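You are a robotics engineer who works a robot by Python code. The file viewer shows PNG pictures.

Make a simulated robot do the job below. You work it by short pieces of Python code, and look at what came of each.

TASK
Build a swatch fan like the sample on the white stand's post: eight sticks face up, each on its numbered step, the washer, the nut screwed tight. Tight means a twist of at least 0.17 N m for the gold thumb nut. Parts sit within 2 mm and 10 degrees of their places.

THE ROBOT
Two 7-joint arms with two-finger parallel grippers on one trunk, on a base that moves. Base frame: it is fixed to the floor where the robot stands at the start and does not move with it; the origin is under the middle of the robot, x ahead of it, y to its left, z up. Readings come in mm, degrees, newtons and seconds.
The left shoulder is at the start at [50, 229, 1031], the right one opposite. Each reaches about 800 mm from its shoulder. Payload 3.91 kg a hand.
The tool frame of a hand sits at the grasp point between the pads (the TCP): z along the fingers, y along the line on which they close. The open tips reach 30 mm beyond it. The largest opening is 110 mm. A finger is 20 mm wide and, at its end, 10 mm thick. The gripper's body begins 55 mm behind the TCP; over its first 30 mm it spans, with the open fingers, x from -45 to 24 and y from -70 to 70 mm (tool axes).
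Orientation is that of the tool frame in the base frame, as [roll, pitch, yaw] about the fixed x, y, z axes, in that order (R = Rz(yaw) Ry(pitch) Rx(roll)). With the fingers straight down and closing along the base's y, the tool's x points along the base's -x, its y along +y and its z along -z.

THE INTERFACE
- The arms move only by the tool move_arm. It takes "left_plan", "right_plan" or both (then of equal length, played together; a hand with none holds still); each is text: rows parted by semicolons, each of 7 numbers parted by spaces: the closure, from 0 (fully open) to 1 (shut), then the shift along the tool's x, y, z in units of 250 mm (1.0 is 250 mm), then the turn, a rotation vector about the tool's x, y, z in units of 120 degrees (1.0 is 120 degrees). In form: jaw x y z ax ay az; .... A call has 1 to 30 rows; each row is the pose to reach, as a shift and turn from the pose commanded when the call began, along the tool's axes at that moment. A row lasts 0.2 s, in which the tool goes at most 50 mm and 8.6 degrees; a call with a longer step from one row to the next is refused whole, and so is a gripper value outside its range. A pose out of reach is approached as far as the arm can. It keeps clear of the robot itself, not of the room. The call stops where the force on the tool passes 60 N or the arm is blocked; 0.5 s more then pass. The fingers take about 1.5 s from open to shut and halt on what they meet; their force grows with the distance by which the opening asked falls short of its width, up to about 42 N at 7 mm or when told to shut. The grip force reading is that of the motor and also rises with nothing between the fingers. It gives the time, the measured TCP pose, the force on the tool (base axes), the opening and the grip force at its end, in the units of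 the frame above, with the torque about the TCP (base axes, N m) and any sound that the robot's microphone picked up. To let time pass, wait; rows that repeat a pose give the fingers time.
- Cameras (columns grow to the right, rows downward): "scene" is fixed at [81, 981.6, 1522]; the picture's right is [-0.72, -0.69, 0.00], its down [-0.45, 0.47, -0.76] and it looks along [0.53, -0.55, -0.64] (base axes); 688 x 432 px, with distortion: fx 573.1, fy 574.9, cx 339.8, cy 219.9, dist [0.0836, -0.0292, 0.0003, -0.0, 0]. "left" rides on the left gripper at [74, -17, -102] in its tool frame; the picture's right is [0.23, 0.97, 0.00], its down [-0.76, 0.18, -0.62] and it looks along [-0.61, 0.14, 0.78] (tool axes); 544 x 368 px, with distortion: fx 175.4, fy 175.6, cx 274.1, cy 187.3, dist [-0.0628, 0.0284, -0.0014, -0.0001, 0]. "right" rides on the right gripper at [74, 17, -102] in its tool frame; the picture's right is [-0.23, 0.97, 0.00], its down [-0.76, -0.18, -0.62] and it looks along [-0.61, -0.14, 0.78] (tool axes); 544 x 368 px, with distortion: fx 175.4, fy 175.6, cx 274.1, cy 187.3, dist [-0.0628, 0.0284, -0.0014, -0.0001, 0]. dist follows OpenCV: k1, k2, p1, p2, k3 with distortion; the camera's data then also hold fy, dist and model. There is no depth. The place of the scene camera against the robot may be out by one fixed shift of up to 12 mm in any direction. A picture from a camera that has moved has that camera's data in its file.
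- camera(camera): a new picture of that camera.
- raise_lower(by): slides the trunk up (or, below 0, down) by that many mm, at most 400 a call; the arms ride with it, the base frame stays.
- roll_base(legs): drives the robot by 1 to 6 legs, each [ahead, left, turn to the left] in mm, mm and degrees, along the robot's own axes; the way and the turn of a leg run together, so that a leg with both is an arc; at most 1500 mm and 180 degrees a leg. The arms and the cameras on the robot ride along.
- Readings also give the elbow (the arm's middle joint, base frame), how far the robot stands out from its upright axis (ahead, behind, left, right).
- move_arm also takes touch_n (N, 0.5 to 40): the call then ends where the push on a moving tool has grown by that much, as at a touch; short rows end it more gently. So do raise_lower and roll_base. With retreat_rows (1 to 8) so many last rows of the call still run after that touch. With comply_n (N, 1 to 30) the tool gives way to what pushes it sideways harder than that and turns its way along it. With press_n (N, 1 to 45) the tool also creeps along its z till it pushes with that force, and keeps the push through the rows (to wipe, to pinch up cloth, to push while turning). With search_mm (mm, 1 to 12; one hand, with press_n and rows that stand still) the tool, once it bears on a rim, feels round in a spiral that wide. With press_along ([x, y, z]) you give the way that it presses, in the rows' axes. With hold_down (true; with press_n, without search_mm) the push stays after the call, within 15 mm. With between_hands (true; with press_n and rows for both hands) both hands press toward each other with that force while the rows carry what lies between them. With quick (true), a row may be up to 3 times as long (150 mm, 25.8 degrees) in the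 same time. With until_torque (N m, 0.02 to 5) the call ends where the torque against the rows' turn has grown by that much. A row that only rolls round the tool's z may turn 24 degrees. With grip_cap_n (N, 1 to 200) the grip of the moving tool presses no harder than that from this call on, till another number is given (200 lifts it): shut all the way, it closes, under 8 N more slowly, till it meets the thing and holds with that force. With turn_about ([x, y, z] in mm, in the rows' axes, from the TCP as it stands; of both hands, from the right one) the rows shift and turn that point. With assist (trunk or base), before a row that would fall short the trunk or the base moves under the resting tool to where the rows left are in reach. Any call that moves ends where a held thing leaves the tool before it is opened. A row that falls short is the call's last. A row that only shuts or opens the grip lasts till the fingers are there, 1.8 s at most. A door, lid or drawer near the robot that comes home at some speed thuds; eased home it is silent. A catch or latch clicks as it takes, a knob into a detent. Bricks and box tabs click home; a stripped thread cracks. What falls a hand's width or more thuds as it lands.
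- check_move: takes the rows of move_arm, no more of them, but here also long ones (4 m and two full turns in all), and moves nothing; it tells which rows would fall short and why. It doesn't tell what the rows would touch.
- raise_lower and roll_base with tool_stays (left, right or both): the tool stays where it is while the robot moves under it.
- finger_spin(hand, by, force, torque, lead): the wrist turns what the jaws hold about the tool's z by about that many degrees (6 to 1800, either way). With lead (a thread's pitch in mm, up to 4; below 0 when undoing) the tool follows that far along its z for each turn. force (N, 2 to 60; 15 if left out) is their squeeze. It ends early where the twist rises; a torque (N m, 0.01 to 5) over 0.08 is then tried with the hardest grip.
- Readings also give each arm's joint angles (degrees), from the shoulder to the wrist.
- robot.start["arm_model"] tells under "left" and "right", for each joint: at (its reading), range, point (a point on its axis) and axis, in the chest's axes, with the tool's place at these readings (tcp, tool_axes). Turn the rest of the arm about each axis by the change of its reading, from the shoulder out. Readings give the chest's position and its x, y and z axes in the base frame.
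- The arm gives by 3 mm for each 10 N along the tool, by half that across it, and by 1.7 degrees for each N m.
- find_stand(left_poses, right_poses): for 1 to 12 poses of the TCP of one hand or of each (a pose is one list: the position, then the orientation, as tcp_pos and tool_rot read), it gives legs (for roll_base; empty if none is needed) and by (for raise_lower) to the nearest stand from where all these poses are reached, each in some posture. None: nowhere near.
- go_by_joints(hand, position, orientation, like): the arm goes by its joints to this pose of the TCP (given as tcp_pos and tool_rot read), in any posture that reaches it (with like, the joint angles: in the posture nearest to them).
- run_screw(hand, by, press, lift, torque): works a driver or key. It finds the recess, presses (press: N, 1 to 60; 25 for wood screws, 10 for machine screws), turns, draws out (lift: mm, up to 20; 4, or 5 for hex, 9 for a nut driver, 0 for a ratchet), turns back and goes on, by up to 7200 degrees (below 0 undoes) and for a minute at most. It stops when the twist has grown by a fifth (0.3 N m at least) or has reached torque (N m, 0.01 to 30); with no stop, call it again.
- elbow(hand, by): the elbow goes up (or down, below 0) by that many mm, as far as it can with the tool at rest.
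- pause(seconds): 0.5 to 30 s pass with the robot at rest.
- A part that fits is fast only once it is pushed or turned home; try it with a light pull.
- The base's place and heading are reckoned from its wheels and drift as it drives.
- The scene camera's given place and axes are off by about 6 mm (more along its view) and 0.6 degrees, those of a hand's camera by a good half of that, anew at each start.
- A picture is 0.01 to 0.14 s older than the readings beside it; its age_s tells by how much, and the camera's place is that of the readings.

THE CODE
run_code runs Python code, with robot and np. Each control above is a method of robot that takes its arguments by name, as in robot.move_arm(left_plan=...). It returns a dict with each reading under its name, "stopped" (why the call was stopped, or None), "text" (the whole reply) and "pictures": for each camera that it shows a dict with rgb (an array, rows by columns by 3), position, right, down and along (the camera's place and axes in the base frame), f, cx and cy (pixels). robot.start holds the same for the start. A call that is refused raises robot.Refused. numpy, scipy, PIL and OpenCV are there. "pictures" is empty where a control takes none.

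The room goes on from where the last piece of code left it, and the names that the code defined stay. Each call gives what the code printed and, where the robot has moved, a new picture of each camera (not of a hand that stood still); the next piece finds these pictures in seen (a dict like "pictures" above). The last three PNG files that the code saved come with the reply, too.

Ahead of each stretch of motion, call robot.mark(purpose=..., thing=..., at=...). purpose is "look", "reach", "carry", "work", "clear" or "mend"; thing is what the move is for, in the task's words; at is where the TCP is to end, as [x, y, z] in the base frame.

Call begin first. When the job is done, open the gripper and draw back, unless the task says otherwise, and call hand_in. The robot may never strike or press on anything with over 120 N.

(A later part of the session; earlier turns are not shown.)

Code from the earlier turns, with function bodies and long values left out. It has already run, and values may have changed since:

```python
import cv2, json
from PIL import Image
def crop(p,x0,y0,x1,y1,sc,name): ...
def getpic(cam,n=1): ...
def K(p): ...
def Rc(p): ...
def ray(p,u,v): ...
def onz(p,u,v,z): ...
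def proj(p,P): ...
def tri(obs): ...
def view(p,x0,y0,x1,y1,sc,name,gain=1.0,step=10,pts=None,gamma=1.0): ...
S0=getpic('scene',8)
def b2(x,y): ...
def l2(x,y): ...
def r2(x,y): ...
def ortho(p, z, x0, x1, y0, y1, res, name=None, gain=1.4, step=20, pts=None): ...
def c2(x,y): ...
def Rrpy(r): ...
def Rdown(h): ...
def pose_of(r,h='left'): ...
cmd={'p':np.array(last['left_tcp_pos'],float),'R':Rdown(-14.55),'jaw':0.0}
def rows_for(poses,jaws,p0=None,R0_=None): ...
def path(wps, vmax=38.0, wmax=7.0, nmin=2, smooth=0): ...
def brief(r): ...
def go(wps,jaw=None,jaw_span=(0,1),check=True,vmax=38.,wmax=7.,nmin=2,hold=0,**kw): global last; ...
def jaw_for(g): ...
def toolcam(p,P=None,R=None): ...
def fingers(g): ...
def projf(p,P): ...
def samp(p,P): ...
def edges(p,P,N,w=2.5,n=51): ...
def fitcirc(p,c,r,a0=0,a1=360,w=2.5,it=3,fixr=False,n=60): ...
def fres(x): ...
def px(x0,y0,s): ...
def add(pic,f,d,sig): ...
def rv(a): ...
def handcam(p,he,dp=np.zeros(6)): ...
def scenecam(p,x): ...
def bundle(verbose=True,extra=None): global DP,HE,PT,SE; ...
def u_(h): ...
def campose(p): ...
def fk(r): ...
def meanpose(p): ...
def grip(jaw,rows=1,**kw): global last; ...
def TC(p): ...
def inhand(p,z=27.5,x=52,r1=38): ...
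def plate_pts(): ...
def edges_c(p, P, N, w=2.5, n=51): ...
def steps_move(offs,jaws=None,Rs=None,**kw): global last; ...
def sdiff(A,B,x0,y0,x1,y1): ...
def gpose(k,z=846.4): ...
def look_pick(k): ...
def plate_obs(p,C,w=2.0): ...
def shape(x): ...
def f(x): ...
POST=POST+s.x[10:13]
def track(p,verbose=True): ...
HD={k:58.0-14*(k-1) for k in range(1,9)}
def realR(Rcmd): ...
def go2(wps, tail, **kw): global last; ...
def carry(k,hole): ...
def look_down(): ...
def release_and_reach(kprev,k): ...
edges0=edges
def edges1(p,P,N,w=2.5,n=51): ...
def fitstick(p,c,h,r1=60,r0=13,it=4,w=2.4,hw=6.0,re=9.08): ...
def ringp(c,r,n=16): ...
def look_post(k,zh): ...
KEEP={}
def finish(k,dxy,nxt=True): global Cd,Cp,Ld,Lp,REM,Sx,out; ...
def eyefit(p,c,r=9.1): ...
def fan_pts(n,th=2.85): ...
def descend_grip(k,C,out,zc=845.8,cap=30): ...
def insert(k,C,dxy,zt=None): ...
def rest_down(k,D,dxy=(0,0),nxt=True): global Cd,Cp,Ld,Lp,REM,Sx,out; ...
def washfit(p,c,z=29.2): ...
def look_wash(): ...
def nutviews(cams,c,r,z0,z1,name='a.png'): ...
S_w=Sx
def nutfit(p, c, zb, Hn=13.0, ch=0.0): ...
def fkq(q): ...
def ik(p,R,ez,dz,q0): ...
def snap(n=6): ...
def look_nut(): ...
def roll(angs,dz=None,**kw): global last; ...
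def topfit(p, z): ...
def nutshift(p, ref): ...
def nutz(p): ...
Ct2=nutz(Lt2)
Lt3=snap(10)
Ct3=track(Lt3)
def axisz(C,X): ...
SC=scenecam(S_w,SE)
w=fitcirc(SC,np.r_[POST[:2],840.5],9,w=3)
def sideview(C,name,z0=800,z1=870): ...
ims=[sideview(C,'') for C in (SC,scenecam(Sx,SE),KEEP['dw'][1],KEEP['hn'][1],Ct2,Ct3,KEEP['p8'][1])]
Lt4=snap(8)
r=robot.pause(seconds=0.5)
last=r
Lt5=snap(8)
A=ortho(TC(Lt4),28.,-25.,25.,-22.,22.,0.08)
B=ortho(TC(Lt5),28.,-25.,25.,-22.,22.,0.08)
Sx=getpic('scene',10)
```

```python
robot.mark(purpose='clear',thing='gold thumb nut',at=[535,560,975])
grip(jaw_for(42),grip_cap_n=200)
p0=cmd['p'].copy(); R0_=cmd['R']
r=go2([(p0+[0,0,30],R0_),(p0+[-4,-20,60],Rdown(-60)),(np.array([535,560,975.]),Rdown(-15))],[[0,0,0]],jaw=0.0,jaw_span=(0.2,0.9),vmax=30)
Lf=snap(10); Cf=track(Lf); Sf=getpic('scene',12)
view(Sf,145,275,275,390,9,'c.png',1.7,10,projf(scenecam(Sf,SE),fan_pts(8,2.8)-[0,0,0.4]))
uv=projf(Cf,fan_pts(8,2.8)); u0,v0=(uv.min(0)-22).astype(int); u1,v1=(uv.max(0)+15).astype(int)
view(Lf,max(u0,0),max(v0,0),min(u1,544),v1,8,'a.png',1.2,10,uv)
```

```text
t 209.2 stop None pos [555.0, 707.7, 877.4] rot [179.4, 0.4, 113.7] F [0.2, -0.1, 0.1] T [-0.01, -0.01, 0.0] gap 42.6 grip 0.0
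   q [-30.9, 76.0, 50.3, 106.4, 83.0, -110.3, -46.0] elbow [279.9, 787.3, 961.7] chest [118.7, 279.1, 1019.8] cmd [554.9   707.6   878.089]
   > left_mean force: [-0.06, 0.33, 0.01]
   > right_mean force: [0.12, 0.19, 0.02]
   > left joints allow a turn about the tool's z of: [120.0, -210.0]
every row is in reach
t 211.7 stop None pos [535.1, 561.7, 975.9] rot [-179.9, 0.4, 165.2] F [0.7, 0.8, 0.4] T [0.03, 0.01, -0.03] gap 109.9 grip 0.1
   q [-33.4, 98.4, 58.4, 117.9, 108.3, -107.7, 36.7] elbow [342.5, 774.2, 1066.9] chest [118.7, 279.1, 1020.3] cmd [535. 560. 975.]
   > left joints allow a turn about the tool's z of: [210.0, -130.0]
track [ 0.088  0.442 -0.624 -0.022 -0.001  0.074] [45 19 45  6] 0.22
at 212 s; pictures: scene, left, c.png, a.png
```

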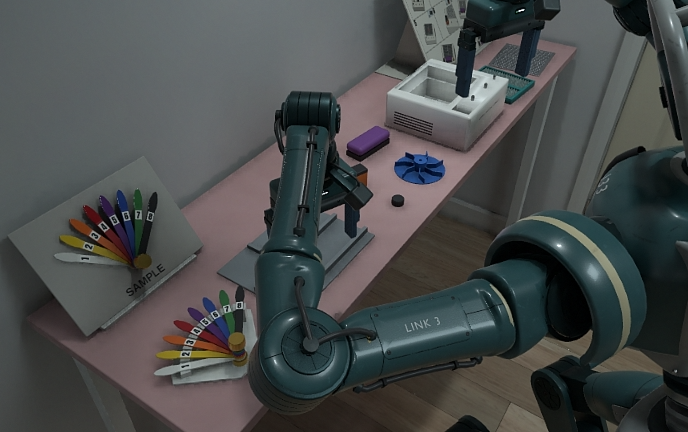

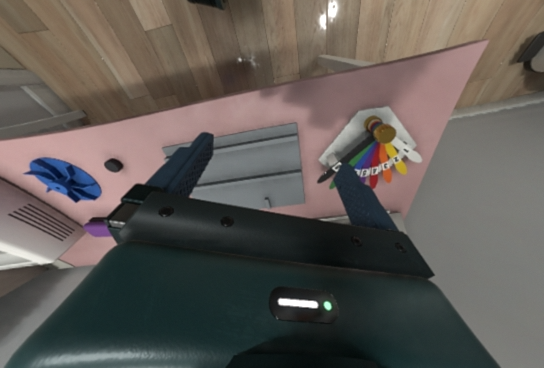

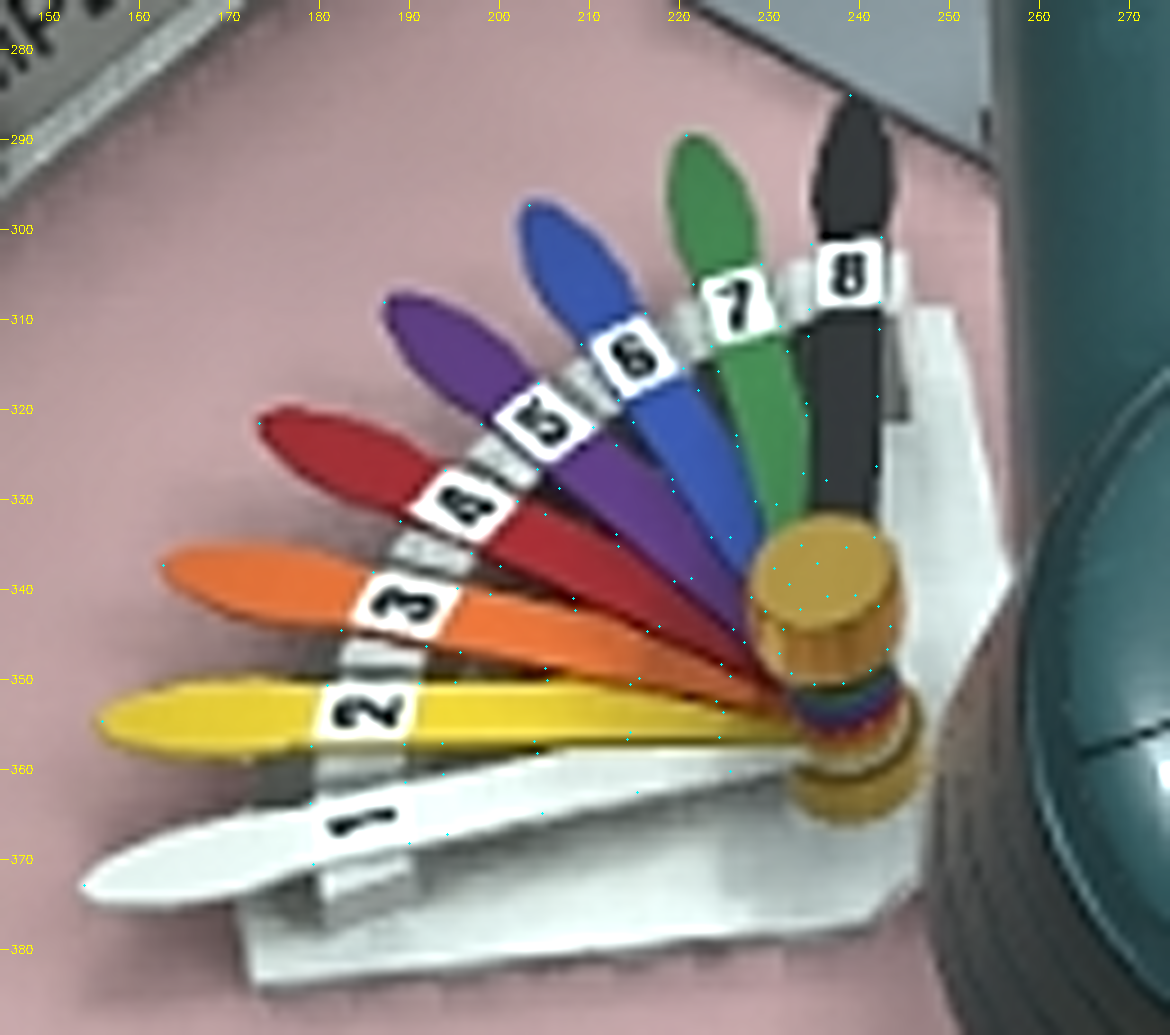

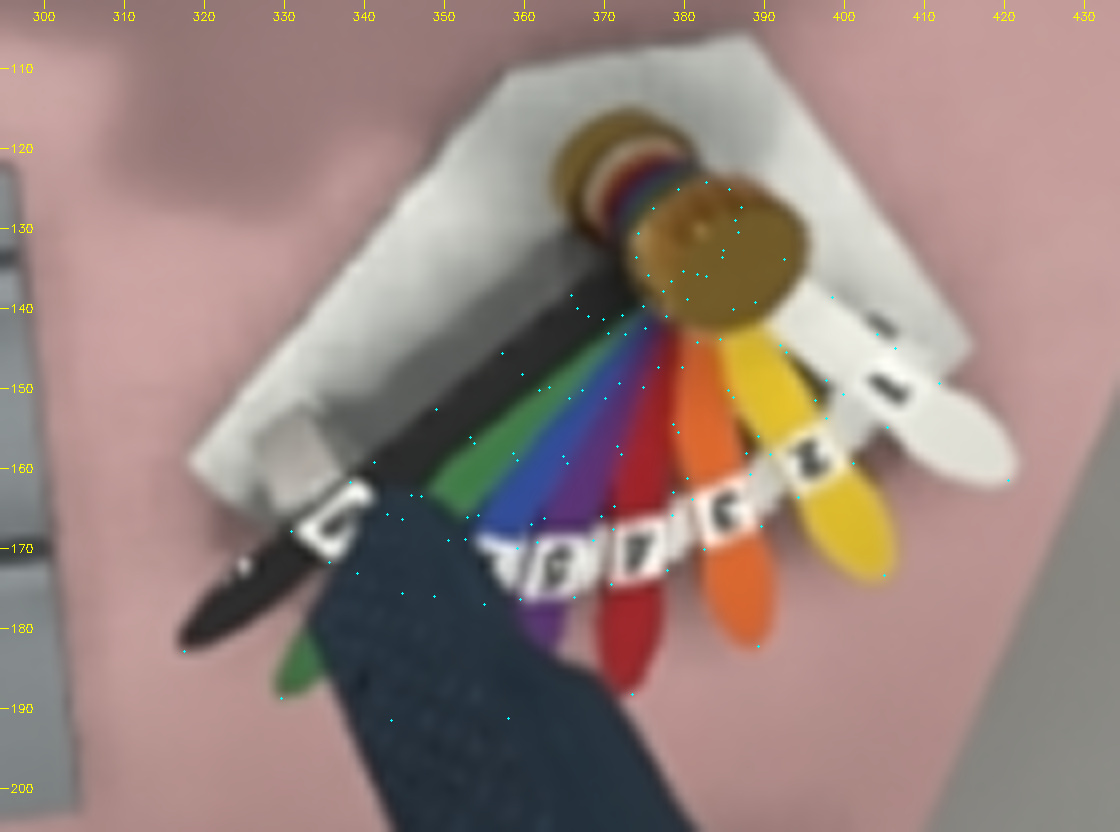

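```python
SC=scenecam(Sf,SE)
for k in range(1,9):
    c=np.r_[POST[:2],816.3+2.8*k-1.2]; rs=np.arange(101,109,1.); n=u_(HD[k]+90)
    EL,_=edges0(SC,c+rs[:,None]*u_(HD[k])+6.5*n,np.tile(n,(8,1)),3.5); ER,_=edges0(SC,c+rs[:,None]*u_(HD[k])-6.5*n,np.tile(-n,(8,1)),3.5)
    off=np.median(((EL+ER)/2-c)@n); print(k,'side offset at r=105: %.1f mm, %.1f deg'%(off,np.degrees(off/105)))
t=fitcirc(SC,np.r_[POST[:2],855.5],11,-130,60,w=3,fixr=True); print('nut top',axisz(SC,t[0]))
Image.fromarray(cv2.resize(np.clip(np.abs(Sf['f32']-S0['f32'])*4,0,255).astype(np.uint8),None,fx=2,fy=2)).save('a.png')
```

```text
1 side offset at r=105: -0.4 mm, -0.2 deg
2 side offset at r=105: -1.3 mm, -0.7 deg
3 side offset at r=105: -1.6 mm, -0.9 deg
4 side offset at r=105: -1.5 mm, -0.8 deg
5 side offset at r=105: -1.3 mm, -0.7 deg
6 side offset at r=105: -0.0 mm, -0.0 deg
7 side offset at r=105: -0.4 mm, -0.2 deg
8 side offset at r=105: -0.9 mm, -0.5 deg
nut top [555.45  707.556 856.902]
at 212 s; pictures: a.png
```

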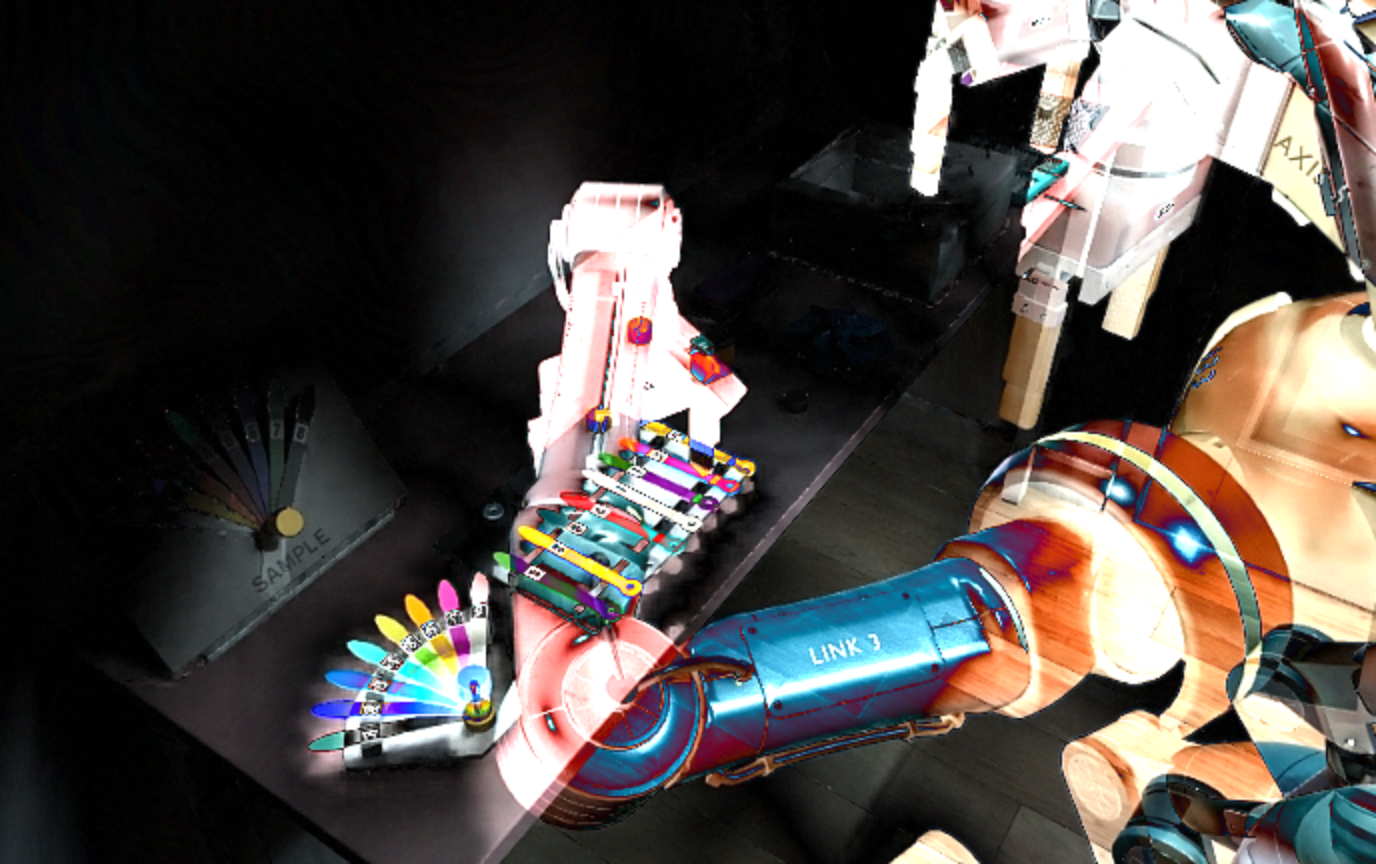

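Request:
hand_in()

```text
Handed in.
```

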